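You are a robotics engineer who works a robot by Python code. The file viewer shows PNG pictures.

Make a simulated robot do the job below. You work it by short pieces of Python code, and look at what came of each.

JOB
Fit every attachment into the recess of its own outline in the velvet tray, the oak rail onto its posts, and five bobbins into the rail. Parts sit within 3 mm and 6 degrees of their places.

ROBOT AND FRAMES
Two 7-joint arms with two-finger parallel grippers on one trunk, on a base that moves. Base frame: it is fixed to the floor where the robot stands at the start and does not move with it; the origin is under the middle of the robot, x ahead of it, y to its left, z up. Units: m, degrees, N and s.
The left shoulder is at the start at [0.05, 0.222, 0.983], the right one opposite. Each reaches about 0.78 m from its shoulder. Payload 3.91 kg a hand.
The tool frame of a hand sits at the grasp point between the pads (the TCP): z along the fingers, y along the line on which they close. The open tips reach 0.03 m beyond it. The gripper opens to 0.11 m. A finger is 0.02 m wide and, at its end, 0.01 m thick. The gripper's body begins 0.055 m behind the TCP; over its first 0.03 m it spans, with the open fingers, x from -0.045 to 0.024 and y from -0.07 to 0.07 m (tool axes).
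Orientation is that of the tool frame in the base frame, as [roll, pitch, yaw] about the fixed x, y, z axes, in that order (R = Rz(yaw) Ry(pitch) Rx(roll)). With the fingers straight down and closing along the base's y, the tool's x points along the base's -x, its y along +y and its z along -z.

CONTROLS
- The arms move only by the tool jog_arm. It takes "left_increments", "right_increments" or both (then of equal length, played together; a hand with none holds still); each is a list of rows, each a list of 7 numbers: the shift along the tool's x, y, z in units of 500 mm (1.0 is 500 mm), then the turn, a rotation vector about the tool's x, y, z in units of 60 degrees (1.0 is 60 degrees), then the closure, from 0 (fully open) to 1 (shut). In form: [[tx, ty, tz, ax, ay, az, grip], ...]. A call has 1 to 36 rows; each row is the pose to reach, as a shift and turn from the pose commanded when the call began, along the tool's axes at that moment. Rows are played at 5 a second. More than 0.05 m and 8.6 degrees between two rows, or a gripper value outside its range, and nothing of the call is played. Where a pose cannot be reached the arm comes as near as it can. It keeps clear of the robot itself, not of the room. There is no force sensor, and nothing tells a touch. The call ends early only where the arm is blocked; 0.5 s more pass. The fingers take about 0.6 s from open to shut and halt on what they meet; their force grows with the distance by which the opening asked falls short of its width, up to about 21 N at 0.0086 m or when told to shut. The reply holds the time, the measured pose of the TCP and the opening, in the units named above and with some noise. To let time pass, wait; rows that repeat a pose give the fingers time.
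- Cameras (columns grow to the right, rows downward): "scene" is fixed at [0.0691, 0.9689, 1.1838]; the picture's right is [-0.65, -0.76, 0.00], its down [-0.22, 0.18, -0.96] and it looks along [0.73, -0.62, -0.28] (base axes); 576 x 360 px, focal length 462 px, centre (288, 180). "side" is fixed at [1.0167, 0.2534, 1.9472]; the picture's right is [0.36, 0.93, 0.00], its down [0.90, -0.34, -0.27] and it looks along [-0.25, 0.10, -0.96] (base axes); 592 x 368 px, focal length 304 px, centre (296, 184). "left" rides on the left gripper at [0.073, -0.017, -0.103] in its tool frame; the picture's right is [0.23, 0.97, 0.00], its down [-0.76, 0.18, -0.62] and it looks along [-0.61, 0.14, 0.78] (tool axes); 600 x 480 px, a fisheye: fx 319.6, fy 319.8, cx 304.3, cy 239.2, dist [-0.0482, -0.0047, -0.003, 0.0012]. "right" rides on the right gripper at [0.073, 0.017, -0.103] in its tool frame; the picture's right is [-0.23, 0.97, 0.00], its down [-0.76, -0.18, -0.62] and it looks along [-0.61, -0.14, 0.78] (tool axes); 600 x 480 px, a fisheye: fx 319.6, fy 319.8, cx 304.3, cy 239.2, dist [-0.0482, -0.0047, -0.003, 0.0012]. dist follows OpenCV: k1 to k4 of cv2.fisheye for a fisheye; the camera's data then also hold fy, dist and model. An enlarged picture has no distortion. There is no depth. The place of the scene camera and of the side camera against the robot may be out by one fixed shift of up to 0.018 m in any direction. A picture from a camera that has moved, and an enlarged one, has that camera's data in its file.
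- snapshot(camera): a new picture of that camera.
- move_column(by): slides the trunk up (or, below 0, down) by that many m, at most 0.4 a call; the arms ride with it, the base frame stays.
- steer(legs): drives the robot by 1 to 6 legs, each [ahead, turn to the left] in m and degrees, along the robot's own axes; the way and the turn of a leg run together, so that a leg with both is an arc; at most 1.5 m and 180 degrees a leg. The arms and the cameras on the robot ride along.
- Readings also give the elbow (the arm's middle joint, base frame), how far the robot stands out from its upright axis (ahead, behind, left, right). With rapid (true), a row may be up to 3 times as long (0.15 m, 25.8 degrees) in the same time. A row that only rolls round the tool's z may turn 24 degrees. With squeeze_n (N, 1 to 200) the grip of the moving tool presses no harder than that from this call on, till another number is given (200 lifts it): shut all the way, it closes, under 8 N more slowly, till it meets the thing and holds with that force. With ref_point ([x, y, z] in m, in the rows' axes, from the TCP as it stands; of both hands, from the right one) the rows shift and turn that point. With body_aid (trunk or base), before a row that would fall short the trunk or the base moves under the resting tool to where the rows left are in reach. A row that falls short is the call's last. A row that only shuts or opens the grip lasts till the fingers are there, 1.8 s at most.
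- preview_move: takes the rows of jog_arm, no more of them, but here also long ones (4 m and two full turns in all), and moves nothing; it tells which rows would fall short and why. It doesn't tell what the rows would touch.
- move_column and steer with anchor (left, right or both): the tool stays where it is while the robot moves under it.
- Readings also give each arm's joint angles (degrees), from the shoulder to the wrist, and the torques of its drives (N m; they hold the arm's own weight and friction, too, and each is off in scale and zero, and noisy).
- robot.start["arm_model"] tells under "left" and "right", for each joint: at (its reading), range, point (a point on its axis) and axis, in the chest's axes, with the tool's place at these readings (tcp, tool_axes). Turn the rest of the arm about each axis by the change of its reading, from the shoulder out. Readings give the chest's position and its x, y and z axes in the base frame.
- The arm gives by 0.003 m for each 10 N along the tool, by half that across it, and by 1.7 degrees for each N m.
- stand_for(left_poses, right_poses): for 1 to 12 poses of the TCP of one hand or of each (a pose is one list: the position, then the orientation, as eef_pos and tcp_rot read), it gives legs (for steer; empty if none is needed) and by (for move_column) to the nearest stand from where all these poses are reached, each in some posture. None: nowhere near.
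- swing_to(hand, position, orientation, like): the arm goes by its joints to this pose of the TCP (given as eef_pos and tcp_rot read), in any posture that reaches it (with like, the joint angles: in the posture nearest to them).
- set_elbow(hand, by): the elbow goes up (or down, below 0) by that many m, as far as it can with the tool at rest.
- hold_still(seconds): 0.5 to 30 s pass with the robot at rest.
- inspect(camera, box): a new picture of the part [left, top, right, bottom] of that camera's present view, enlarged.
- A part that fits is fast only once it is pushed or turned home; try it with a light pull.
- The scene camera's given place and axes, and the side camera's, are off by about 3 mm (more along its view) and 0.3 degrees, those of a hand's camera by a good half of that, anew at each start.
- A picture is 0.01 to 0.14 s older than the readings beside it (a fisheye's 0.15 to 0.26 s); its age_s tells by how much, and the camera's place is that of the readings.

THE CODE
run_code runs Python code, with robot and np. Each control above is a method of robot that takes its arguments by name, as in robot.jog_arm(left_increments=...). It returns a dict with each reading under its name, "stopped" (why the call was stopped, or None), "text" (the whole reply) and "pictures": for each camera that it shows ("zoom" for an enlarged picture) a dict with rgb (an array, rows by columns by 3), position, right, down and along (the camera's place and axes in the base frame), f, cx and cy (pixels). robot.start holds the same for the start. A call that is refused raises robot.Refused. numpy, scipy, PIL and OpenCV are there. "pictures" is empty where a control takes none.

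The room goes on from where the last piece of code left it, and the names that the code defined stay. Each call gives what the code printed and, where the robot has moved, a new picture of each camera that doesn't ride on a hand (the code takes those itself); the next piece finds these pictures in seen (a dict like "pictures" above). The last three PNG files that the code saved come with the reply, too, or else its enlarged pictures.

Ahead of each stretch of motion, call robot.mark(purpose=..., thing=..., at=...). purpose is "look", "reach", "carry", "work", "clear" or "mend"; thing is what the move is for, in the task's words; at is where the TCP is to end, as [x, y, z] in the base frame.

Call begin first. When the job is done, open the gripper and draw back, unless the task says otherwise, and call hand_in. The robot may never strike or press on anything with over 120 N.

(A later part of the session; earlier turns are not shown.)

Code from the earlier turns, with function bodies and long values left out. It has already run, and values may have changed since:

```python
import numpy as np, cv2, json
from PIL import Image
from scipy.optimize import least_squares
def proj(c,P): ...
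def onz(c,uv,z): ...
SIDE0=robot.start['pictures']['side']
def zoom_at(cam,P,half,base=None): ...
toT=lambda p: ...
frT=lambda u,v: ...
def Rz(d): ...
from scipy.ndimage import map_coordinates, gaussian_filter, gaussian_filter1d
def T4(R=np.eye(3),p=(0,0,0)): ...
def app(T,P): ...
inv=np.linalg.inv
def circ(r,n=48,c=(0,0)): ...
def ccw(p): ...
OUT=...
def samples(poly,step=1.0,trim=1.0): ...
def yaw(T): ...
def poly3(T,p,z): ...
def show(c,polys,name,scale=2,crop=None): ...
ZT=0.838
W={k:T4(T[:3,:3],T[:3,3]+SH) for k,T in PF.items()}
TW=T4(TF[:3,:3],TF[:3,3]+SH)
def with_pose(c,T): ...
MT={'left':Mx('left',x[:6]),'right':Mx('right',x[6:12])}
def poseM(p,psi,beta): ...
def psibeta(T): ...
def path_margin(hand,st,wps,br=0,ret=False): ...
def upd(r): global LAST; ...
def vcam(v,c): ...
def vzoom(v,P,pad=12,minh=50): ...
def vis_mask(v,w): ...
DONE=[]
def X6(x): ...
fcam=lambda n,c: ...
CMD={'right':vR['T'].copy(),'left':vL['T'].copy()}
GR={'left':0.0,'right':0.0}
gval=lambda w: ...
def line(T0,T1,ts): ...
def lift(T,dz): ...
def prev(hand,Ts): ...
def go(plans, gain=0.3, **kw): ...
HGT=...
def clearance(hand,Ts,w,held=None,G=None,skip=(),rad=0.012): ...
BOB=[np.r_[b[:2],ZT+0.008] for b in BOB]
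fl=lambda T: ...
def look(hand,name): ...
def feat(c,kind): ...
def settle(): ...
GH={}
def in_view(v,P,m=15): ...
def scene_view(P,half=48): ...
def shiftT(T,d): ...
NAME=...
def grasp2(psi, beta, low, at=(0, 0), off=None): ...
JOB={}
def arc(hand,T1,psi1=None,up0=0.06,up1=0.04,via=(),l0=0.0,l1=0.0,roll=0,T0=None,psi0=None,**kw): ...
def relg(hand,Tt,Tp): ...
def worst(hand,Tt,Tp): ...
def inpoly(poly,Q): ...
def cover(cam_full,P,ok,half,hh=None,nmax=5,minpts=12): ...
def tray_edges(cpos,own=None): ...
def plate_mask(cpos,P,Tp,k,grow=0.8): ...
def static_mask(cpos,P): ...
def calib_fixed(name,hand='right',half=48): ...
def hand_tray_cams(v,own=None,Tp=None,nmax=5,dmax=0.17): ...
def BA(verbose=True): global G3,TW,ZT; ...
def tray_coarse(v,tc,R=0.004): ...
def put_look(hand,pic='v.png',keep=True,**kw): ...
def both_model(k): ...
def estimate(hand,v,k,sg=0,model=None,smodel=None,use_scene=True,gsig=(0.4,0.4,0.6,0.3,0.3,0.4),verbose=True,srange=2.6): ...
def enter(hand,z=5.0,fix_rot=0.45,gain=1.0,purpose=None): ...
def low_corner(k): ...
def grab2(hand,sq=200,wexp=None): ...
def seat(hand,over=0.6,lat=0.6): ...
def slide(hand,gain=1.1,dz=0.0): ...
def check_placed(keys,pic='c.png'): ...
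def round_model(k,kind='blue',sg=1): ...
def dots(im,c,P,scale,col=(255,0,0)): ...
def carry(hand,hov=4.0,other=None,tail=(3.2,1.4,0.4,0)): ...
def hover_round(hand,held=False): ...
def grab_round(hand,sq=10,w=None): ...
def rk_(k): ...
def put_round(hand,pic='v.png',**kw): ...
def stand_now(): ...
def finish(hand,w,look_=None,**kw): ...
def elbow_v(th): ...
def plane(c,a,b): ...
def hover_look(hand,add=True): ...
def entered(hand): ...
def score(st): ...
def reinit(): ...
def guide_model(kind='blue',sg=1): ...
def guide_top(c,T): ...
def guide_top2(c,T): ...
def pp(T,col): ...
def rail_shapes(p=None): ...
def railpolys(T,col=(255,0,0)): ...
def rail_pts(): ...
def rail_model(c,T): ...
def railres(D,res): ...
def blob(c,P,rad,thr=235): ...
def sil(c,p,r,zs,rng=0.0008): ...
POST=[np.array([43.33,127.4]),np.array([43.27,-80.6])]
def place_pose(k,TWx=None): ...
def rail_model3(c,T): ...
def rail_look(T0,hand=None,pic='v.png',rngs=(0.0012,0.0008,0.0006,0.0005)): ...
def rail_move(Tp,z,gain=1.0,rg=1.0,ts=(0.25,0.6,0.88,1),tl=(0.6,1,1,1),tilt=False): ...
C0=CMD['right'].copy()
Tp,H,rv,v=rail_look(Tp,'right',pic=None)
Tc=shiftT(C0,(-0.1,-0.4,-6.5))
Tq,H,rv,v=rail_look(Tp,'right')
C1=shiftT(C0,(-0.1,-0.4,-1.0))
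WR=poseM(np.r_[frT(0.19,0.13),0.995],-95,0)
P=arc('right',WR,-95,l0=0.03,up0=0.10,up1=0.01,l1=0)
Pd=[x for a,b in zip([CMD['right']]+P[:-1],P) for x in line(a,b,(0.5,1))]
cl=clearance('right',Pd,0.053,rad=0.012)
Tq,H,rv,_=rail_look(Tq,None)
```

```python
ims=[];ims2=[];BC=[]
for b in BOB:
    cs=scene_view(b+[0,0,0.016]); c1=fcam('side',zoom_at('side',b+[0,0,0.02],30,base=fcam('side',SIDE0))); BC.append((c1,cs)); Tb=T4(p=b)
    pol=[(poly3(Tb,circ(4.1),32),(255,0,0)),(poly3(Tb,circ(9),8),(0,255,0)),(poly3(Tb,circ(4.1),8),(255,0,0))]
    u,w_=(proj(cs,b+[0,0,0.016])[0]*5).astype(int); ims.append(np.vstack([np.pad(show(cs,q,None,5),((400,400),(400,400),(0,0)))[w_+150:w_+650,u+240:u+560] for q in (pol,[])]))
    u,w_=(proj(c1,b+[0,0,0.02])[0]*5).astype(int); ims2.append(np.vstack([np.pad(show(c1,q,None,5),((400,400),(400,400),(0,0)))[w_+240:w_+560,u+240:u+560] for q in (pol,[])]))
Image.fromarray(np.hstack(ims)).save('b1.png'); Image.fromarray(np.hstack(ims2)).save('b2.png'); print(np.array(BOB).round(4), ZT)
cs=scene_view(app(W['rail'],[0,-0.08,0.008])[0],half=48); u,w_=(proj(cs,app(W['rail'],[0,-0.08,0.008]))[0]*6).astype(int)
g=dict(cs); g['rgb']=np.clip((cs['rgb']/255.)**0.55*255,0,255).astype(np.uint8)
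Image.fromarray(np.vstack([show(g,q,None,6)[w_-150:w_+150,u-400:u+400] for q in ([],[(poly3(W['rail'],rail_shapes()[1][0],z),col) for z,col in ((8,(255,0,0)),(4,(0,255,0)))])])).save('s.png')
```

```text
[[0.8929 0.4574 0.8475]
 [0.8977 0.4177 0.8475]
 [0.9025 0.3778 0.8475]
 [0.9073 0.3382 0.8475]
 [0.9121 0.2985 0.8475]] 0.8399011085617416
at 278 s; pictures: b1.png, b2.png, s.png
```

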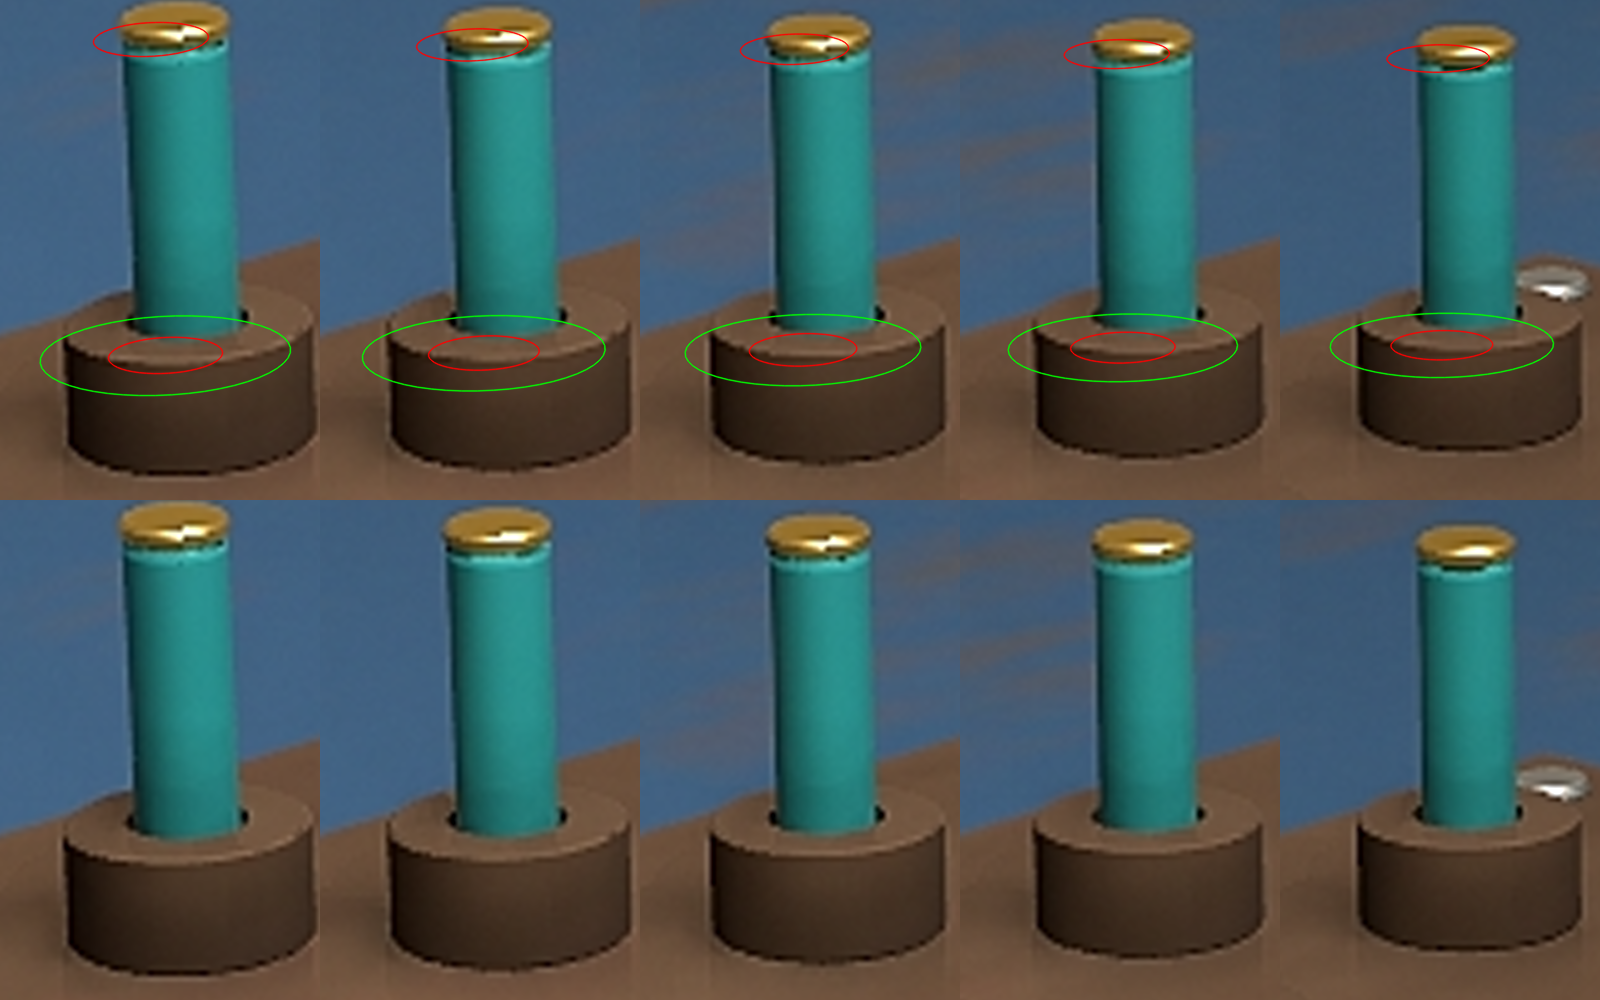

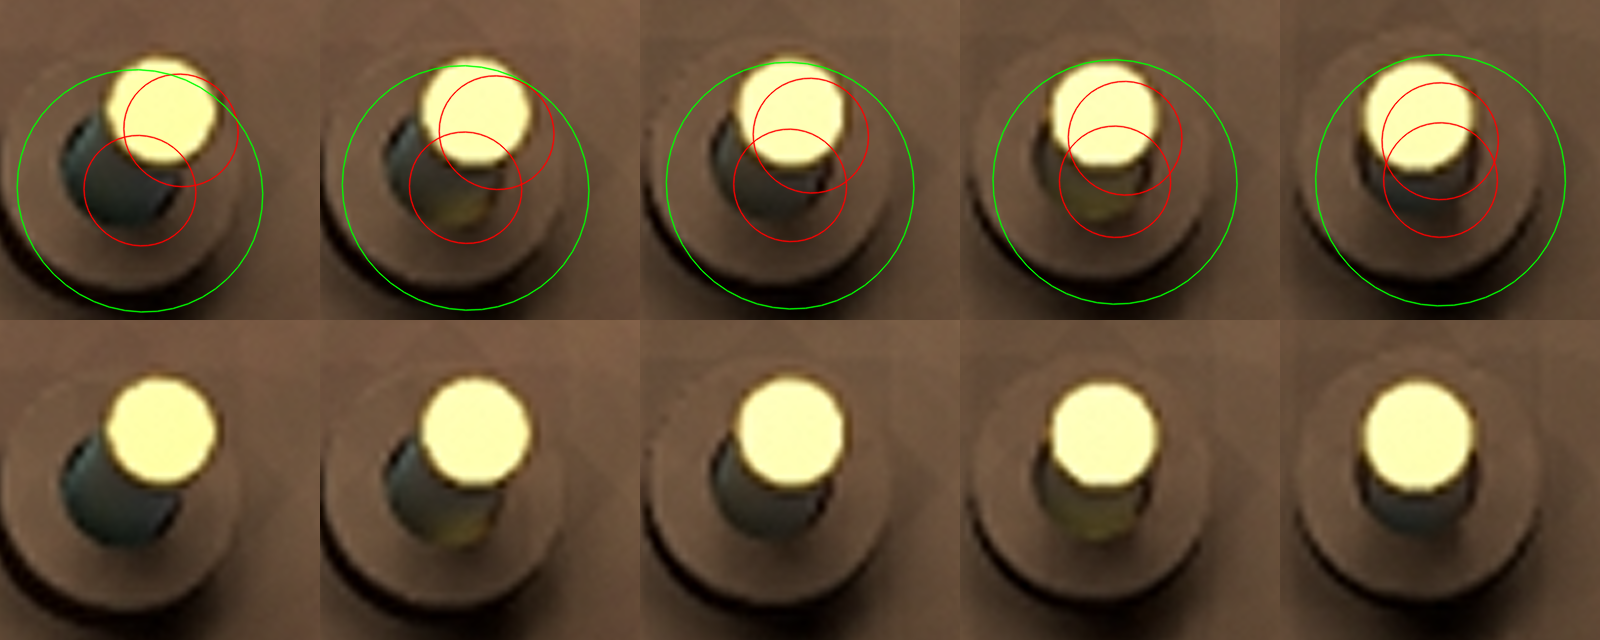

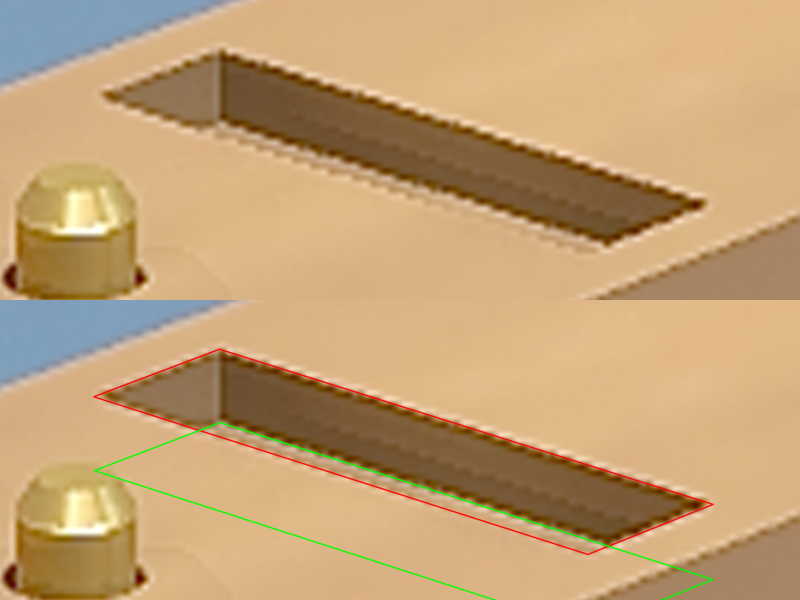

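```python
def colgrad(c,P,Nw,rng=1.0,feat_=None,sign=0):
    # offsets (mm) along world directions Nw of the strongest colour edge
    if '_rgbs' not in c: c['_rgbs']=gaussian_filter(c['rgb'].astype(float),(0.6,0.6,0))
    F=c['_rgbs']; ss=np.arange(-rng,rng+1e-6,0.04); Q=P[:,None,:]+Nw[:,None,:]*ss[None,:,None]/1000
    uv=proj(c,Q.reshape(-1,3))-0.5; pr=np.stack([map_coordinates(F[...,i],[uv[:,1],uv[:,0]],order=1,mode='nearest') for i in range(3)],1).reshape(len(P),len(ss),3)
    if feat_ is None: g=np.linalg.norm(np.gradient(pr,axis=1),axis=2)
    else: g=np.gradient(feat_(pr),axis=1); g=np.abs(g) if sign==0 else g*sign
    g=gaussian_filter1d(g,3,axis=1); j=g.argmax(1); H_,W_=F.shape[:2]; u0=proj(c,P)
    ok=(j>1)&(j<len(ss)-2)&(u0[:,0]>4)&(u0[:,0]<W_-4)&(u0[:,1]>4)&(u0[:,1]<H_-4)
    return ss[j],g.max(1)/0.04,ok
def blobY(c,P,rad):
    uv=proj(c,P)[0]; L=c['rgb'][...,0].astype(float); yy,xx=np.mgrid[:L.shape[0],:L.shape[1]]; w=np.clip((L-170)/50,0,1)*(np.hypot(xx+.5-uv[0],yy+.5-uv[1])<rad)
    return np.array([(w*(xx+.5)).sum(),(w*(yy+.5)).sum()])/w.sum(),np.sqrt(w.sum()/np.pi)
NB=[]
for b,(c1,cs) in zip(BOB,BC):
    uv,rp=blobY(c1,b+[0,0,0.032],20); top=onz(c1,uv,ZT+0.0402); rmm=rp/c1['f']*((top-c1['position'])@c1['along'])*1000
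    o=cs['position']-top; a0=np.arctan2(o[1],o[0]); n=np.array([-np.sin(a0),np.cos(a0),0]); out=[]
    for r,zs in ((3.8,np.arange(-10,-3,0.5)),(3.8,np.arange(-21,-14,0.5)),(9,np.arange(-29,-25,0.5))):
        e=[np.median(colgrad(cs,top+np.outer(zs/1000,[0,0,1])+s*n*r/1000,np.tile(s*n,(len(zs),1)))[0]) for s in (-1,1)]; out+=[(e[1]-e[0])/2,r+(e[0]+e[1])/2]
    d=-o/np.linalg.norm(o[:2])*[1,1,0]
    far=np.median(colgrad(cs,np.array([top+d*0.0036+n*t/1000 for t in (-.5,0,.5)]),np.tile([0,0,1.],(3,1)),1.2,lambda p:p[...,0]-p[...,2],-1)[0])
    nearb=np.median(colgrad(cs,np.array([top-d*0.009+n*t/1000-[0,0,0.032] for t in (-1,-.5,0,.5,1)]),np.tile([0,0,1.],(5,1)),1.5,lambda p:p[...,0],-1)[0])
    neart=np.median(colgrad(cs,np.array([top-d*0.009+n*t/1000-[0,0,0.0235] for t in (-1,-.5,0,.5,1)]),np.tile([0,0,1.],(5,1)),1.5,lambda p:p[...,0],1)[0])
    print(top.round(5),np.array(toT(top[:2])).round(4),'r',rmm.round(2),np.round(out,2),'top z',round(40.2+far,2),'cup foot',round(8.2+nearb,2),'cup top',round(16.7+neart,2)); NB.append(top+n*out[0]/2000)
```

```text
Traceback (most recent call last):
  File "code147", line 17, in <module>
    o=cs['position']-top; a0=np.arctan2(o[1],o[0]); n=np.array([-np.sin(a0),np.cos(a0),0]); out=[]
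                                        ~^^^
IndexError: index 1 is out of bounds for axis 0 with size 1
at 278 s; pictures: none, as the robot has not moved
```

```python
NB=[]
for b,(c1,cs) in zip(BOB,BC):
    uv,rp=blobY(c1,b+[0,0,0.032],20); top=np.ravel(onz(c1,uv,ZT+0.0402)); rmm=rp/c1['f']*((top-c1['position'])@c1['along'])*1000
    o=cs['position']-top; a0=np.arctan2(o[1],o[0]); n=np.array([-np.sin(a0),np.cos(a0),0]); out=[]
    for r,zs in ((3.8,np.arange(-10,-3,0.5)),(3.8,np.arange(-21,-14,0.5)),(9,np.arange(-29,-25,0.5))):
        e=[np.median(colgrad(cs,top+np.outer(zs/1000,[0,0,1])+s*n*r/1000,np.tile(s*n,(len(zs),1)))[0]) for s in (-1,1)]; out+=[(e[1]-e[0])/2,r+(e[0]+e[1])/2]
    d=-o/np.linalg.norm(o[:2])*[1,1,0]
    far=np.median(colgrad(cs,np.array([top+d*0.0036+n*t/1000 for t in (-.5,0,.5)]),np.tile([0,0,1.],(3,1)),1.2,lambda p:p[...,0]-p[...,2],-1)[0])
    nearb=np.median(colgrad(cs,np.array([top-d*0.009+n*t/1000-[0,0,0.032] for t in (-1,-.5,0,.5,1)]),np.tile([0,0,1.],(5,1)),1.5,lambda p:p[...,0],-1)[0])
    neart=np.median(colgrad(cs,np.array([top-d*0.009+n*t/1000-[0,0,0.0235] for t in (-1,-.5,0,.5,1)]),np.tile([0,0,1.],(5,1)),1.5,lambda p:p[...,0],1)[0])
    print(top.round(5),np.array(toT(top[:2])).round(4),'r',rmm.round(2),np.round(out,2),'top z',round(40.2+far,2),'cup foot',round(8.2+nearb,2),'cup top',round(16.7+neart,2)); NB.append(top+n*out[0]/2000)
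```

```text
[0.8911 0.4565 0.8801] [0.4102 0.5502] r 3.67 [0.03 3.73 0.03 3.75 0.03 8.85] top z 41.4 cup foot 9.7 cup top 18.2
[0.8958 0.4168 0.8801] [0.4101 0.5103] r 3.68 [0.07 3.71 0.08 3.72 0.14 8.9 ] top z 41.4 cup foot 9.7 cup top 18.2
[0.9005 0.3771 0.8801] [0.4099 0.4703] r 3.69 [0.   3.76 0.04 3.8  0.01 8.97] top z 41.4 cup foot 9.7 cup top 18.2
[0.9052 0.3373 0.8801] [0.4099 0.4302] r 3.68 [0.08 3.7  0.06 3.84 0.1  8.86] top z 41.4 cup foot 9.7 cup top 18.2
[0.91   0.2977 0.8801] [0.4098 0.3903] r 3.69 [0.14 3.66 0.22 3.76 0.18 9.06] top z 41.4 cup foot 9.7 cup top 18.2
at 278 s; pictures: none, as the robot has not moved
```

```python
NB=[];ims=[]
for b,(c1,cs) in zip(BOB,BC):
    uv,rp=blobY(c1,b+[0,0,0.032],20); top=np.ravel(onz(c1,uv,ZT+0.042)); 
    o=cs['position']-top; a0=np.arctan2(o[1],o[0]); n=np.array([-np.sin(a0),np.cos(a0),0]); out=[]
    for r,zs in ((3.8,np.arange(-10,-3,0.5)),(3.8,np.arange(-21,-14,0.5)),(9,np.arange(-30,-26,0.5)),(3.9,np.array([-0.6,-0.75,-0.9]))):
        e=[np.median(colgrad(cs,top+np.outer(zs/1000,[0,0,1])+s*n*r/1000,np.tile(s*n,(len(zs),1)))[0]) for s in (-1,1)]; out+=[(e[1]-e[0])/2,r+(e[0]+e[1])/2]
    d=-o/np.linalg.norm(o[:2])*[1,1,0]; up=lambda m:np.tile([0,0,1.],(m,1))
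    far=np.median(colgrad(cs,np.array([top+d*0.0034+n*t/1000 for t in (-.5,0,.5)]),up(3),1.2,lambda p:p[...,0]-p[...,2],-1)[0])
    nearb=np.median(colgrad(cs,np.array([top-d*0.009+n*t/1000-[0,0,0.032] for t in (-1,-.5,0,.5,1)]),up(5),1.5,lambda p:p[...,0],-1)[0])
    neart=np.median(colgrad(cs,np.array([top-d*0.009+n*t/1000-[0,0,0.024] for t in (-1,-.5,0,.5,1)]),up(5),1.5,lambda p:p[...,0],1)[0])
    print(top.round(5),np.array(toT(top[:2])).round(4),np.round(out,2),'top z',round(42+far,2),'cup foot',round(10+nearb,2),'cup top',round(18+neart,2)); NB.append(top+n*out[0]/2000-[0,0,0.032])
    Tb=T4(p=NB[-1]); pol=[(poly3(Tb,circ(3.9),32),(255,0,0)),(poly3(Tb,circ(9),8),(0,255,0)),(poly3(Tb,circ(9),0),(0,255,0)),(poly3(Tb,circ(4.4),8),(255,0,0))]
    u,w_=(proj(cs,NB[-1]+[0,0,0.016])[0]*5).astype(int); ims.append(np.pad(show(cs,pol,None,5),((400,400),(400,400),(0,0)))[w_+140:w_+680,u+240:u+560])
Image.fromarray(np.hstack(ims)).save('b1.png')
```

```text
[0.8913 0.4562 0.8819] [0.4104 0.5499] [-0.18  3.74 -0.11  3.73 -0.13  8.85 -0.06  3.76] top z 41.6 cup foot 9.58 cup top 18.06
[0.896  0.4166 0.8819] [0.4103 0.51  ] [-0.02  3.74 -0.01  3.73  0.04  8.92  0.08  3.86] top z 41.64 cup foot 9.42 cup top 18.06
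[0.9007 0.3769 0.8819] [0.4101 0.47  ] [-0.02  3.78  0.02  3.76 -0.02  8.98  0.12  3.78] top z 41.48 cup foot 9.46 cup top 18.22
[0.9055 0.3372 0.8819] [0.4101 0.43  ] [ 0.14  3.7  -0.02  3.74  0.11  8.87  0.24  3.7 ] top z 41.68 cup foot 9.5 cup top 18.1
[0.9102 0.2976 0.8819] [0.41   0.3902] [0.13 3.77 0.19 3.63 0.26 9.06 0.28 3.74] top z 41.6 cup foot 9.7 cup top 18.1
at 278 s; pictures: b1.png
```

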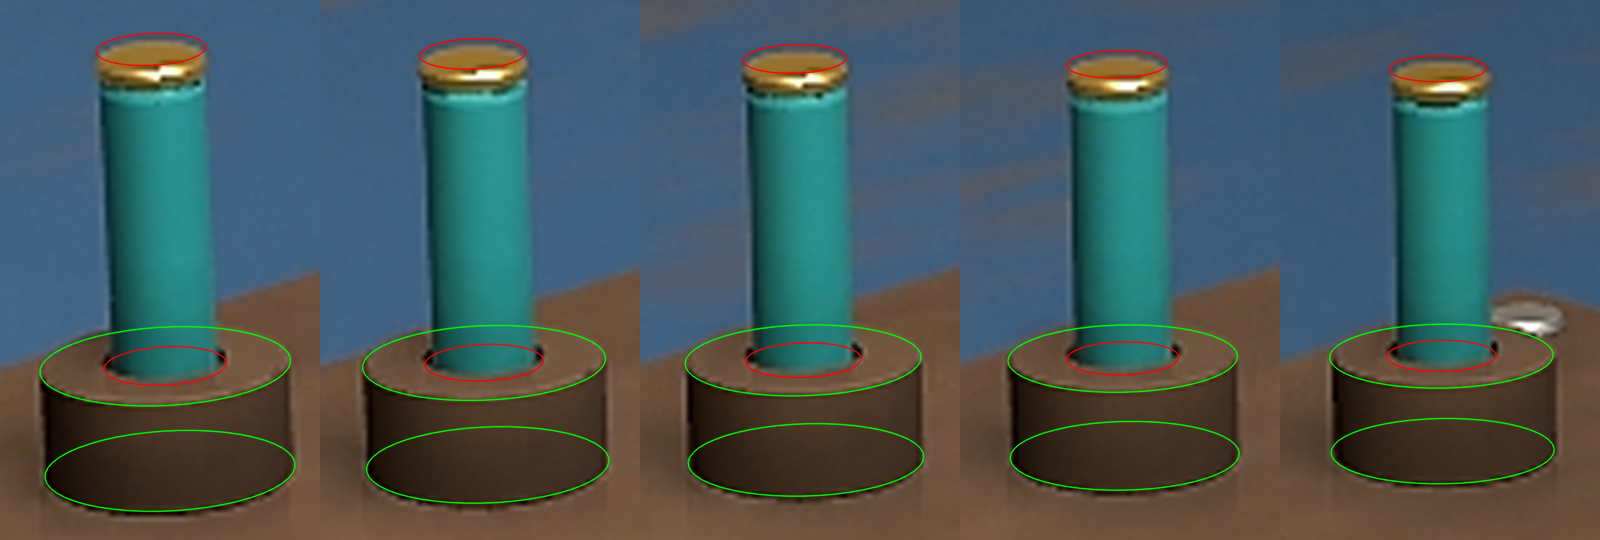

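```python
BOB=[np.r_[b[:2]-[0.00005,-0.00005],ZT+0.0096] for b in NB]
TR=W['rail'] if (inv(TW)@W['rail'])[0,0]>0 else W['rail']@T4(Rz(180))
TR=T4(Rz(yaw(TR)),TR[:3,3]); SLY=[80,40,0,-40,-80]; LB=32.; RB=3.9
def obstacles(skip=()):
    O=[]
    for k in W:
        if k in skip: continue
        P=samples(OUT[k],4)[0]
        if k=='oil': O+=[poly3(W[k],P,12),poly3(W[k],circ(3,4),77),poly3(W[k],circ(8,6),33)]
        elif k=='rail': O.append(poly3(W[k],np.stack(np.meshgrid(np.linspace(-21,21,8),np.linspace(-113,113,40)),-1).reshape(-1,2),8))
        else: O.append(poly3(W[k],P,HGT[k]))
    O.append(poly3(TW,samples(ccw([(100,152),(-105,152),(-105,-152),(100,-152)]),6)[0],6))
    O+=[poly3(TW,circ(3,4,p),30) for p in POST]
    for i,b in enumerate(BOB):
        if 'bob%d'%i in skip: continue
        O.append(poly3(T4(p=b),circ(9,8),9))
        O.append(poly3(T4(p=b),circ(4,4),32) if 'bob%d'%i not in DONE else poly3(TR,np.c_[np.linspace(-16,16,7),np.full(7,SLY[i])],12))
    return np.vstack(O)
def bobG(psi,depth=2.7,hc=23.5): return grasp2(psi,45,hc+0.6-14.14,off=14.14-(depth-0.6))
CORN=np.array([-0.01,0,0.03085])
def slot_pose(j,Gt):
    # pose of the bobbin frame lying in slot j, rolled so that the tool's y is along the rail
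    y=Gt[:3,1]-[0,0,Gt[2,1]]; y/=np.linalg.norm(y); M0=np.stack([np.cross(y,[0,0,1.]),y,[0,0,1.]],1)
    M1=np.stack([np.cross([0,-1.,0],[-1.,0,0]),[0,-1.,0],[-1.,0,0]],1)
    return TR@T4(M1@M0.T,np.array([LB/2,SLY[j],4+RB])/1000)
def bob_plan(i,psi,T0=None,psi0=None,rk={},ck={},show_=True):
    G=bobG(psi); A=T4(p=BOB[i])@G; H=A@T4(p=[0,0,-0.014]); B=slot_pose(i,G)@G
    JOB['left']=J=dict(k='bob%d'%i,i=i,G=G,A=A,H=H,B=B,psi=psi,w=0.020,ck={**dict(l0=0.022,up0=0.06,l1=0.018,up1=0.05),**ck})
    return J
def dense3(T0,P,ts=(0.33,0.67,1)): return [x for a,b in zip([T0]+P[:-1],P) for x in line(a,b,ts)]
st=stand_now()
for i in range(5):
  for psi in (-10,):
    J=bob_plan(i,psi); B=J['B']; P2=arc('left',lift(B,0.011),-173,roll=-180,T0=J['A'],psi0=psi,**J['ck'])
    print(i,psi,len(P2),np.round(psibeta(B),2),'corner in bobbin',(app(J['G'],CORN)*1000).round(2),'at put',(app(inv(TR)@B,CORN)*1000).round(2))
    print('  pick',clearance('left',[J['H'],J['A']],0.02,skip=('bob%d'%i,),rad=0.008),'carry',clearance('left',P2,0.008,skip=('bob%d'%i,),rad=0.015),'margin',round(path_margin('left',st,[J['H'],J['A']]+P2[::2]+[B],1),1))
```

```text
0 -10 25 [-173.04  -45.  ] corner in bobbin [[ 2.66 -0.47 23.5 ]] at put [[-7.5 80.   5.2]]
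  pick [23, 13] carry [26, 40, 48, 45, 53, 68, 71, 63, 56, 58, 57, 60, 63, 64, 67, 61, 57, 46, 44, 42, 33, 29, 22, 10, 2] margin 11.6
1 -10 25 [-173.04  -45.  ] corner in bobbin [[ 2.66 -0.47 23.5 ]] at put [[-7.5 40.   5.2]]
  pick [23, 13] carry [13, 30, 41, 45, 53, 51, 60, 63, 56, 58, 61, 65, 64, 64, 67, 61, 57, 46, 44, 42, 38, 33, 27, 15, 7] margin 13.9
2 -10 25 [-173.04  -45.  ] corner in bobbin [[ 2.66 -0.47 23.5 ]] at put [[-7.5 -0.   5.2]]
  pick [23, 13] carry [13, 30, 41, 45, 53, 51, 60, 63, 56, 58, 61, 65, 64, 64, 67, 61, 57, 46, 44, 42, 38, 33, 27, 15, 7] margin 17.4
3 -10 25 [-173.04  -45.  ] corner in bobbin [[ 2.66 -0.47 23.5 ]] at put [[ -7.5 -40.    5.2]]
  pick [23, 13] carry [13, 30, 41, 45, 52, 51, 60, 63, 56, 58, 61, 65, 64, 64, 67, 61, 57, 46, 44, 42, 38, 33, 27, 15, 7] margin 20.4
4 -10 25 [-173.04  -45.  ] corner in bobbin [[ 2.66 -0.47 23.5 ]] at put [[ -7.5 -80.    5.2]]
  pick [23, 13] carry [13, 30, 41, 45, 52, 51, 60, 53, 37, 25, 25, 48, 58, 47, 36, 50, 56, 46, 44, 42, 37, 32, 23, 10, 2] margin 13.6
at 278 s; pictures: none, as the robot has not moved
```

```python
def bob_reach(i,psi,l0=0.0,up0=0.0,roll=0,g_a=0.25):
    J=bob_plan(i,psi); H=J['H']; back=H[:3,3]-0.05*H[:3,2]+[0,0,0.015]
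    P=arc('left',H,psi,l0=l0,up0=up0,via=[back],up1=0.004,l1=0,roll=roll,dec=3.5)
    cl=clearance('left',dense3(CMD['left'],P,(0.5,1)),0.02,rad=0.006); t=prev('left',P+[J['A']]); print(len(P),cl,t); assert 'every row' in t
    J['P1']=P; return J
J=bob_reach(0,-10)
print([ (np.round(toT(app(p,CORN)[0,:2]),3).tolist(),round((app(p,CORN)[0,2]-ZT)*1000)) for p in J['P1']])
robot.mark(purpose='reach',thing='bobbin',at=fl(J['A'])); P=J['P1']; go({'left':(P,[GR['left']]*len(P))}); settle()
v=look('left','L_bob0'); c=vcam(v,vzoom(v,np.array([BOB[0]+[0,0.012,0.034],BOB[2]-[0,0.012,0]]),pad=8))
def cuppolys(): return [(poly3(T4(p=b),circ(r),z),col) for b in BOB for r,z,col in ((3.9,32,(255,0,0)),(9,8.8,(0,255,0)),(9,0,(0,255,0)))]
Image.fromarray(np.hstack([show(vcam(v,v['full']),[],None,1.5),show(c,cuppolys(),None,1.2)])).save('g.png')
```

```text
7 [108, 106, 101, 96, 89, 77, 49, 49, 40, 32, 35, 28, 25, 23] every row is in reach
[([0.386, 0.679], 122), ([0.384, 0.649], 112), ([0.385, 0.615], 97), ([0.388, 0.583], 79), ([0.395, 0.563], 61), ([0.401, 0.554], 49), ([0.404, 0.552], 43)]
  left t=279.8 err [-0.5  1.1  1.2] [-0.02  0.31 -0.17] w 0.0225 q [ 103   28 -115   77   77  -36   41] elb [0.48 0.63 1.11] cz 1.0536
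at 280 s; pictures: scene, side, g.png
```

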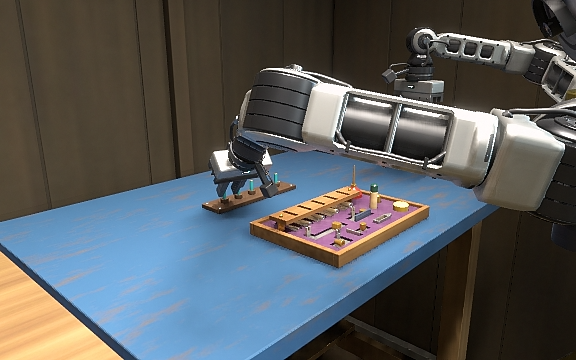

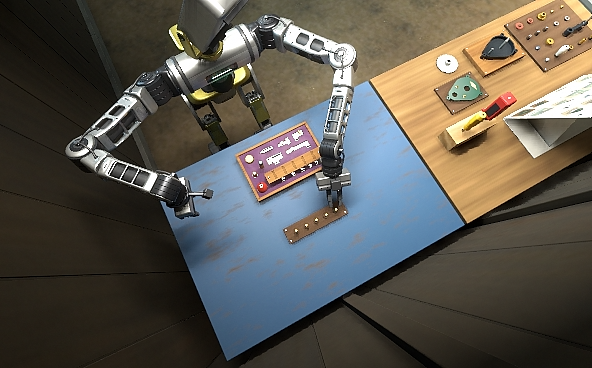

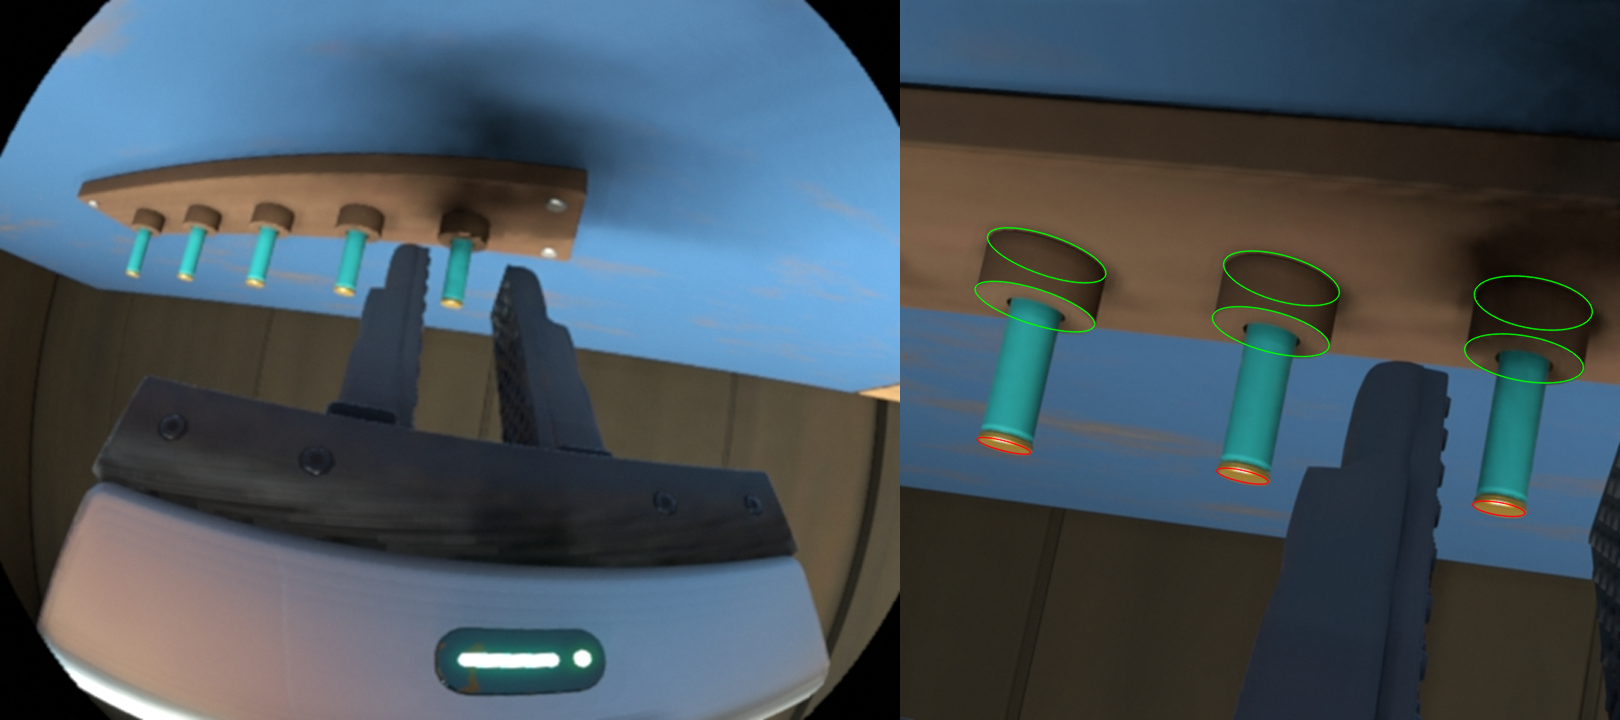

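```python
def feat2(c,kind):
    if kind in ('rg','rb'):
        k='_f'+kind
        if k not in c:
            f=c['rgb'].astype(float)+8; j=1 if kind=='rg' else 2
            c[k]=gaussian_filter((f[...,0]-f[...,j])*(1.0 if kind=='rb' else 1.5),0.7)
        return c[k]
    return feat(c,kind)
def edge_gen(c,P,Tg,Nw,kind,sign,rng,thr=1.0):
    uv=proj(c,P); ut=proj(c,P+Tg*1e-3)-uv; ut/=np.linalg.norm(ut,axis=1)[:,None]; un=proj(c,P+Nw*1e-3)-uv
    n2=np.stack([ut[:,1],-ut[:,0]],1); n2*=np.sign(np.sum(n2*un,1))[:,None]; sc_=c['f']/((P-c['position'])@c['along'])/1000
    R=max(3,int(np.ceil(rng*np.median(sc_)))); s=np.arange(-R-1,R+1.01,0.5); F=feat2(c,kind); prof=0
    for o in (-1.5,0,1.5):
        xy=uv[:,None,:]+n2[:,None,:]*s[None,:,None]+ut[:,None,:]*o-0.5; prof=prof+map_coordinates(F,[xy[...,1],xy[...,0]],order=1,mode='nearest')/3
    g=np.gradient(prof,0.5,axis=1); g=gaussian_filter1d(np.abs(g) if sign==0 else g*sign,1.5,axis=1)
    j=np.clip(np.argmax(g[:,1:-1],1)+1,1,len(s)-2); i=np.arange(len(P)); a,b,d=g[i,j-1],g[i,j],g[i,j+1]; off=s[j]+0.5*np.clip(0.5*(a-d)/np.minimum(a-2*b+d,-1e-9),-1,1)
    H_,W_=F.shape; ok=(b>thr)&(j>1)&(j<len(s)-2)&(uv[:,0]>5)&(uv[:,0]<W_-5)&(uv[:,1]>5)&(uv[:,1]<H_-5)
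    return uv+n2*off[:,None],n2,sc_,ok
def cyl_feats(Tb,cpos,what):
    # local features (mm) of a cylinder along z: returns list of (name,P,Tg,N,kind,sign)
    o=app(inv(Tb),cpos)[0]*1000; a0=np.arctan2(o[1],o[0]); d=np.hypot(o[0],o[1]); out=[]; Z=np.array([0,0,1.])
    rad=lambda a:np.c_[np.cos(a),np.sin(a),0*a]; tan=lambda a:np.c_[-np.sin(a),np.cos(a),0*a]
    for nm,typ,r,z,kind,sg in what:
        if typ=='sil':
            a=np.repeat(a0+np.array([-1,1])*np.arccos(r/d),len(z)); out.append((nm,rad(a)*r+np.outer(np.tile(z,2),Z),np.tile(Z,(len(a),1)),rad(a),kind,sg))
        else:
            up=typ=='top'; far=(o[2]>z)==up; a=a0+(np.pi if far else 0)+np.linspace(-0.8,0.8,9); out.append((nm,rad(a)*r+Z*z,tan(a),np.tile(Z*(1 if up else -1),(9,1)),kind,sg))
    return out
BOBF=[('sil','sil',3.75,np.arange(13,28.1,1.5),'rg',1),('top','top',3.7,31.9,'rb',-1)]
CUPF=[('foot','bot',9,0,'red',1),('cup','sil',9,np.arange(2,6.1,1),'red',1)]
def bob_handfit(v,held=None,pic='g.png',extra=None):
    i0=JOB['left']['i']; mk=vis_mask(v,v['w']); Tm=v['Tm']; x=np.zeros(6); items=[]
    for i,b in enumerate(BOB):
        Pb=np.array([b+[0,0,0.036],b-[0,0,0.004]])
        if not np.all(in_view(v,Pb,25)): continue
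        items.append((i,vzoom(v,Pb,pad=14,minh=50),CUPF+(BOBF if 'bob%d'%i not in DONE and i!=held else [])))
    for rng in (2.0,1.0,0.6,0.5):
        v['T']=Tm@X6(x); mk=vis_mask(v,v['w']); OB=[]
        for i,c,what in items:
            cc=vcam(v,c)
            for nm,P,Tg,N,kind,sg in cyl_feats(T4(p=BOB[i]),cc['position'],what):
                Pw=BOB[i]+P/1000; q,n2,s_,ok=edge_gen(cc,Pw,Tg,N,kind,sg,rng,0.5); ok&=mk(cc,Pw)
                if ok.any(): OB.append((i,nm,c,Pw[ok],q[ok],n2[ok],s_[ok]))
        def f(x,sep=False):
            Tc=Tm@X6(x)@MT['left']; R=[np.sum((proj(with_pose(c,Tc),P)-q)*n2,1)/s_ for i,nm,c,P,q,n2,s_ in OB]
            if sep: return R
            sc_=max(0.15,rng/4); return np.concatenate([np.sign(e)*np.sqrt(np.log1p((e/sc_)**2))*np.sqrt(min(1,5/len(e))) for e in R]+[x[:3]/1.0,x[3:]/0.1])
        x=least_squares(f,x).x
    v['T']=Tm@X6(x); R=f(x,True)
    print(' vs reading',((v['T'][:3,3]-Tm[:3,3])*1000).round(2),x[3:].round(2),' '.join('%d%s:%.2f/%.2f'%(o[0],o[1],np.median(e),np.median(np.abs(e))) for o,e in zip(OB,R)))
    ims=[]
    for i,c,what in items:
        cc=vcam(v,c); im=show(cc,[],None,0.65)
        for o in OB:
            if o[0]==i: dots(im,cc,o[3],0.65)
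        ims.append(im[::-1,::-1])
    v['items']=items; v['im']=np.hstack(ims)
    if pic: Image.fromarray(v['im']).save(pic)
def corner_rel(v):
    J=JOB['left']; return Rz(-J['psi'])@(app(v['T'],CORN)[0]-BOB[J['i']])*1000
bob_handfit(v); print(corner_rel(v), np.round(psibeta(v['T']),2), v['T'][2,1]); J['v']=v
```

```text
vs reading [-0.09 -0.07 -0.25] [ 0.01  0.   -0.03] 0foot:-0.03/0.06 0cup:0.05/0.05 0sil:0.27/0.27 0top:-0.02/0.02 1foot:0.01/0.02 1cup:0.03/0.03 1sil:0.18/0.18 1top:-0.01/0.01 2foot:-0.00/0.01 2cup:0.04/0.04 2sil:0.07/0.07 2top:0.02/0.02 3foot:-0.02/0.02 3cup:0.05/0.05 3sil:0.16/0.16 3top:-0.01/0.01 4foot:-0.02/0.02 4cup:0.06/0.06 4sil:0.03/0.03 4top:-0.01/0.01
[-7.3488  0.1958 34.1569] [-10.16  44.7 ] -0.0013156123944421912
at 280 s; pictures: g.png
```

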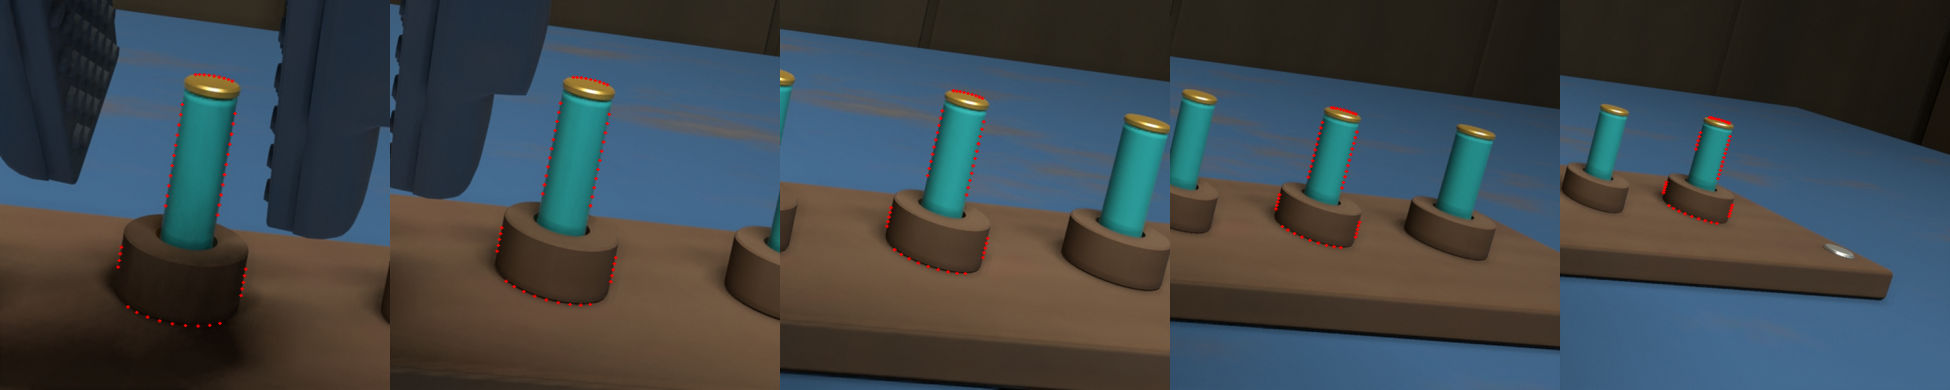

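```python
def bob_in(depth=2.8,close=False,sq=14):
    J=JOB['left']; v=J['v']; e=Rz(J['psi'])@(np.array([depth,0,23.5])-corner_rel(v))/1000; Ac=CMD['left'].copy(); Ac[:3,3]+=e; print('move',(e*1000).round(2))
    P=line(CMD['left'],Ac,(0.3,0.7,0.93,1)); g=[GR['left']]*4
    if close: go({'left':(P+[Ac,Ac],g+[GR['left'],1.0])},squeeze_n=sq)
    else: go({'left':(P,g)})
    settle(); v=look('left','L_bob_in'); bob_handfit(v,held=J['i'] if close else None); J['v1']=v; print('corner',corner_rel(v).round(2),np.round(psibeta(v['T']),2),'w',v['w'])
bob_in()
```

```text
move [  9.96  -1.96 -10.66]
  left t=281.2 err [-0.1  0.7  2.2] [-0.02  0.31 -0.27] w 0.0225 q [ 101   27 -115   74   78  -35   39] elb [0.49 0.62 1.1 ] cz 1.0536
 vs reading [-0.48 -0.02 -0.48] [-0.02  0.04  0.02] 0foot:-0.06/0.06 0cup:0.01/0.04 0sil:0.30/0.30 0top:-0.04/0.04 1foot:-0.00/0.01 1cup:0.04/0.04 1sil:0.16/0.16 1top:0.01/0.01 2foot:0.00/0.00 2cup:0.04/0.04 2sil:0.07/0.07 2top:-0.04/0.04 3foot:-0.03/0.03 3cup:0.04/0.06 3sil:0.16/0.16 3top:-0.01/0.01 4foot:-0.04/0.04 4cup:0.07/0.07 4sil:0.00/0.01 4top:-0.02/0.02
corner [ 2.87  0.16 23.55] [-10.2   44.71] w 0.0225
at 282 s; pictures: scene, side, g.png
```

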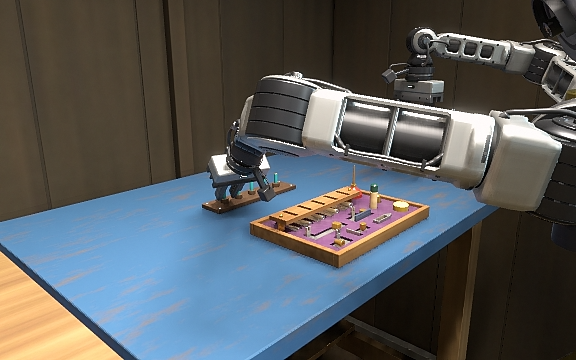

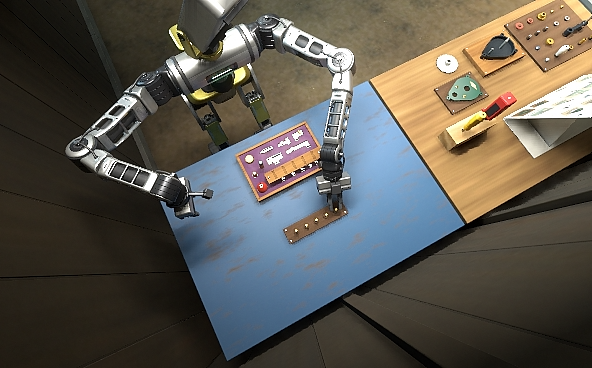

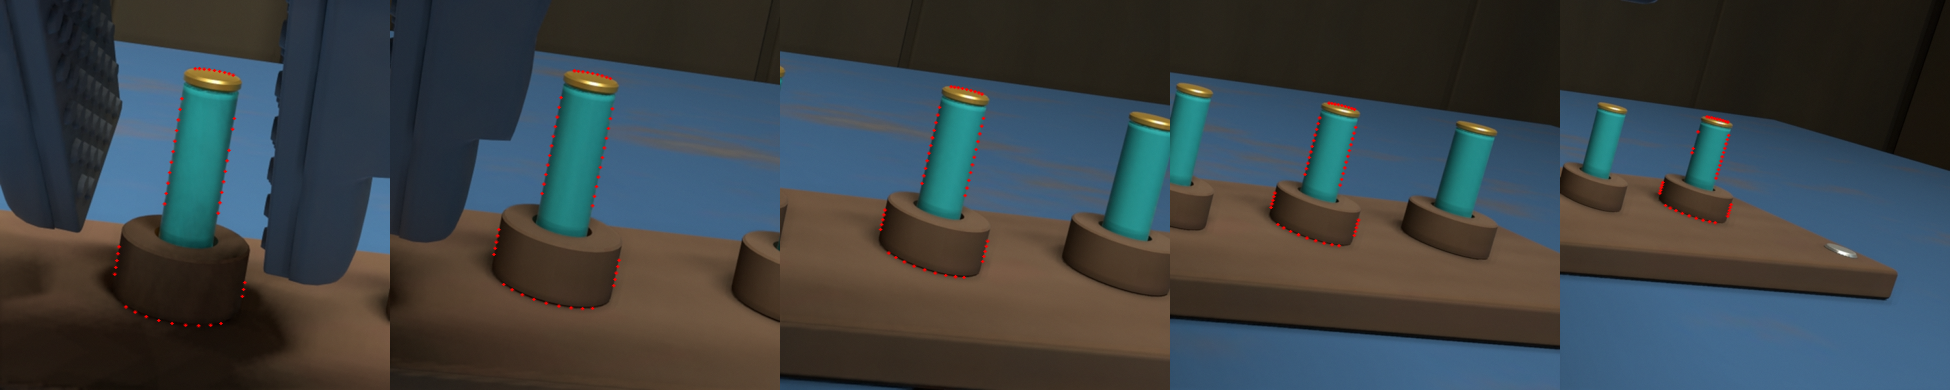

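```python
go({'left':([CMD['left']],[1.0])},squeeze_n=14); settle()
v=look('left','L_bob_held'); bob_handfit(v,held=0,pic=None); J['v2']=v; print('corner',corner_rel(v).round(2),np.round(psibeta(v['T']),2),'w',v['w'])
def padq(T,w): return [(app(T,[[x,s*w/2,z] for x,z in ((-0.01,0.0),(-0.01,0.03085),(0.01,0.03085),(0.01,0.0))]),(0,255,255)) for s in (-1,1)]
b=BOB[0]; c1=fcam('side',zoom_at('side',b+[0,0,0.02],30,base=fcam('side',SIDE0))); cs=scene_view(b+[0,0,0.016]); pol=padq(v['T'],v['w'])+[(poly3(T4(p=b),circ(3.9),32),(255,0,0))]
ims=[]
for c,s in ((c1,5),(cs,4)):
    u,w_=(proj(c,b+[0,0,0.02])[0]*s).astype(int); ims.append(np.pad(show(c,pol,None,s),((400,400),(400,400),(0,0)))[w_+100:w_+700,u+130:u+670])
cc=vcam(v,v['items'][0][1]); ims.append(show(cc,pol,None,1)[::-1,::-1])
Image.fromarray(np.hstack(ims)).save('g.png')
```

```text
left t=282.9 err [-0.2  0.9  2.5] [-0.02  0.31 -0.17] w 0.0068 q [ 101   27 -115   74   78  -35   40] elb [0.49 0.62 1.1 ] cz 1.0536
 vs reading [-0.4   0.06 -0.49] [-0.03  0.04  0.03] 0foot:-0.14/0.14 0cup:0.03/0.03 1foot:0.03/0.03 1cup:0.03/0.03 1sil:0.17/0.17 1top:-0.02/0.02 2foot:0.02/0.02 2cup:0.04/0.04 2sil:0.10/0.10 2top:-0.04/0.04 3foot:-0.03/0.03 3cup:0.05/0.06 3sil:0.19/0.19 3top:-0.00/0.00 4foot:-0.05/0.05 4cup:0.06/0.06 4sil:0.00/0.01 4top:-0.01/0.01
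corner [ 2.9   0.37 23.73] [-10.19  44.72] w 0.0068
at 283 s; pictures: scene, side, g.png
```

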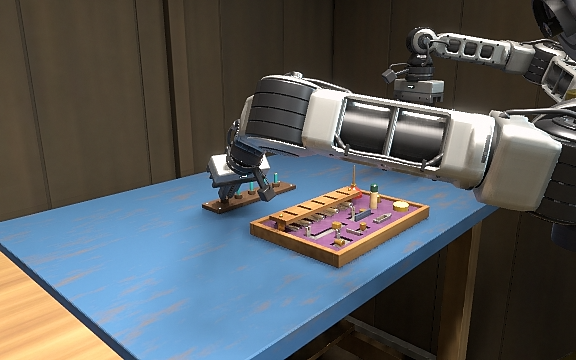

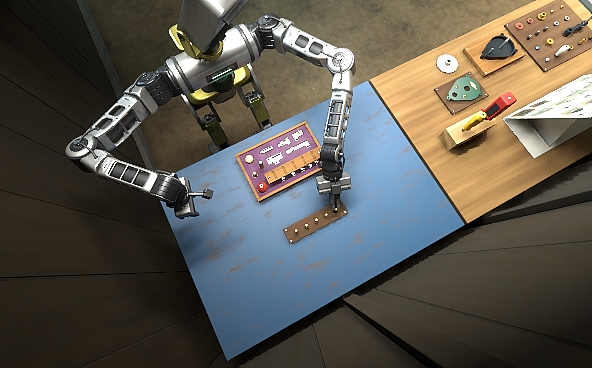

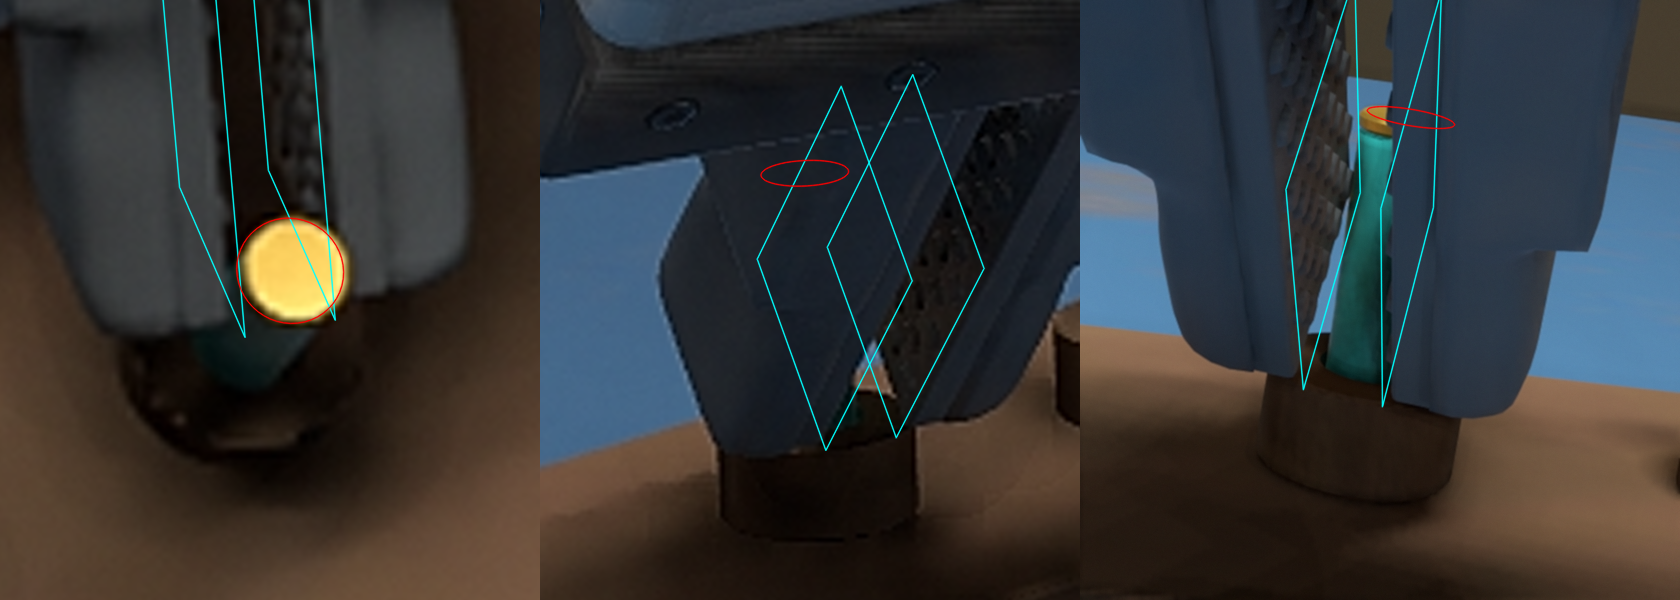

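```python
def bob_hold(v):
    J=JOB['left']; b=BOB[J['i']].copy(); y=v['T'][:3,1]; b+=y*((v['T'][:3,3]-b-[0,0,0.023])@y); GH[J['k']]=inv(T4(p=b))@v['T']; J['S']=slot_pose(J['i'],GH[J['k']])
def bob_carry(hov=8.0):
    J=JOB['left']; k=J['k']; B=J['S']@GH[k]; Hh=lift(B,hov/1000); T1=lift(CMD['left'],0.011)
    P=[lift(CMD['left'],0.004),T1]+arc('left',lift(Hh,0.006),-173,roll=-180,T0=T1,dec=2.4,acc=1.5,**{**J['ck'],'l0':0.012})+[lift(Hh,t/1000) for t in (3.2,1.4,0.4,0)]
    t=prev('left',P+[lift(B,0.003)]); cl=clearance('left',P,0.008,skip=(k,),rad=0.012); print(len(P),cl,t); assert 'every row' in t and min(cl[3:-7])>15
    robot.mark(purpose='carry',thing='bobbin',at=fl(lift(B,0.0034))); go({'left':(P,[1.0]*len(P))}); settle()
bob_hold(v); bob_carry()
def bobpolys(Tb,col=(255,0,0)): return [(poly3(Tb,circ(3.9,24),z),col) for z in (0,32)]
def slotpolys(): return [(poly3(TR,s,8),(0,255,0)) for s in rail_shapes()[1]]
def bob_views(v,Tb,pic='v.png'):
    Pc=app(Tb,[0,0,0.016])[0]; c1=fcam('side',zoom_at('side',Pc,30,base=fcam('side',SIDE0))); cs=scene_view(Pc); ch=vzoom(v,np.vstack([app(Tb,[[0,0,-0.006],[0,0,0.038]]),app(JOB['left']['S'],[[0,0,-0.006],[0,0,0.038]])]),pad=6)
    return c1,cs,ch
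def bob_show(v,Tb,cams,pic='v.png'):
    Pc=app(Tb,[0,0,0.016])[0]; pol=bobpolys(Tb)+slotpolys(); ims=[]
    for c,s in ((cams[0],4.5),(cams[1],4)):
        u,w_=(proj(c,Pc)[0]*s).astype(int); ims.append(np.pad(show(c,pol,None,s),((400,400),(400,400),(0,0)))[w_+100:w_+700,u+100:u+700])
    ims.append(show(vcam(v,cams[2]),pol,None,1)); Image.fromarray(np.hstack(ims)).save(pic)
v=look('left','L_bob_put'); Tb=v['T']@inv(GH[J['k']]); cams=bob_views(v,Tb); bob_show(v,Tb,cams); print(v['w'],app(inv(TR)@Tb,[[0,0,0],[0,0,0.032]])*1000)
```

```text
30 [17, 24, 37, 45, 52, 50, 57, 73, 72, 65, 58, 61, 60, 63, 64, 69, 69, 59, 48, 47, 45, 37, 33, 27, 14, 5, 2, 0, 0, 0] every row is in reach
  left t=289.7 err [-0.2  0.5  0. ] [-0.01  0.08 -0.02] w 0.0068 q [ 124   42 -127  132   51  -63  -80] elb [0.4  0.67 1.17] cz 1.051
0.0068 [[ 16.261   81.2816  15.8954]
 [-15.7389  81.2747  15.9899]]
at 290 s; pictures: scene, side, v.png
```

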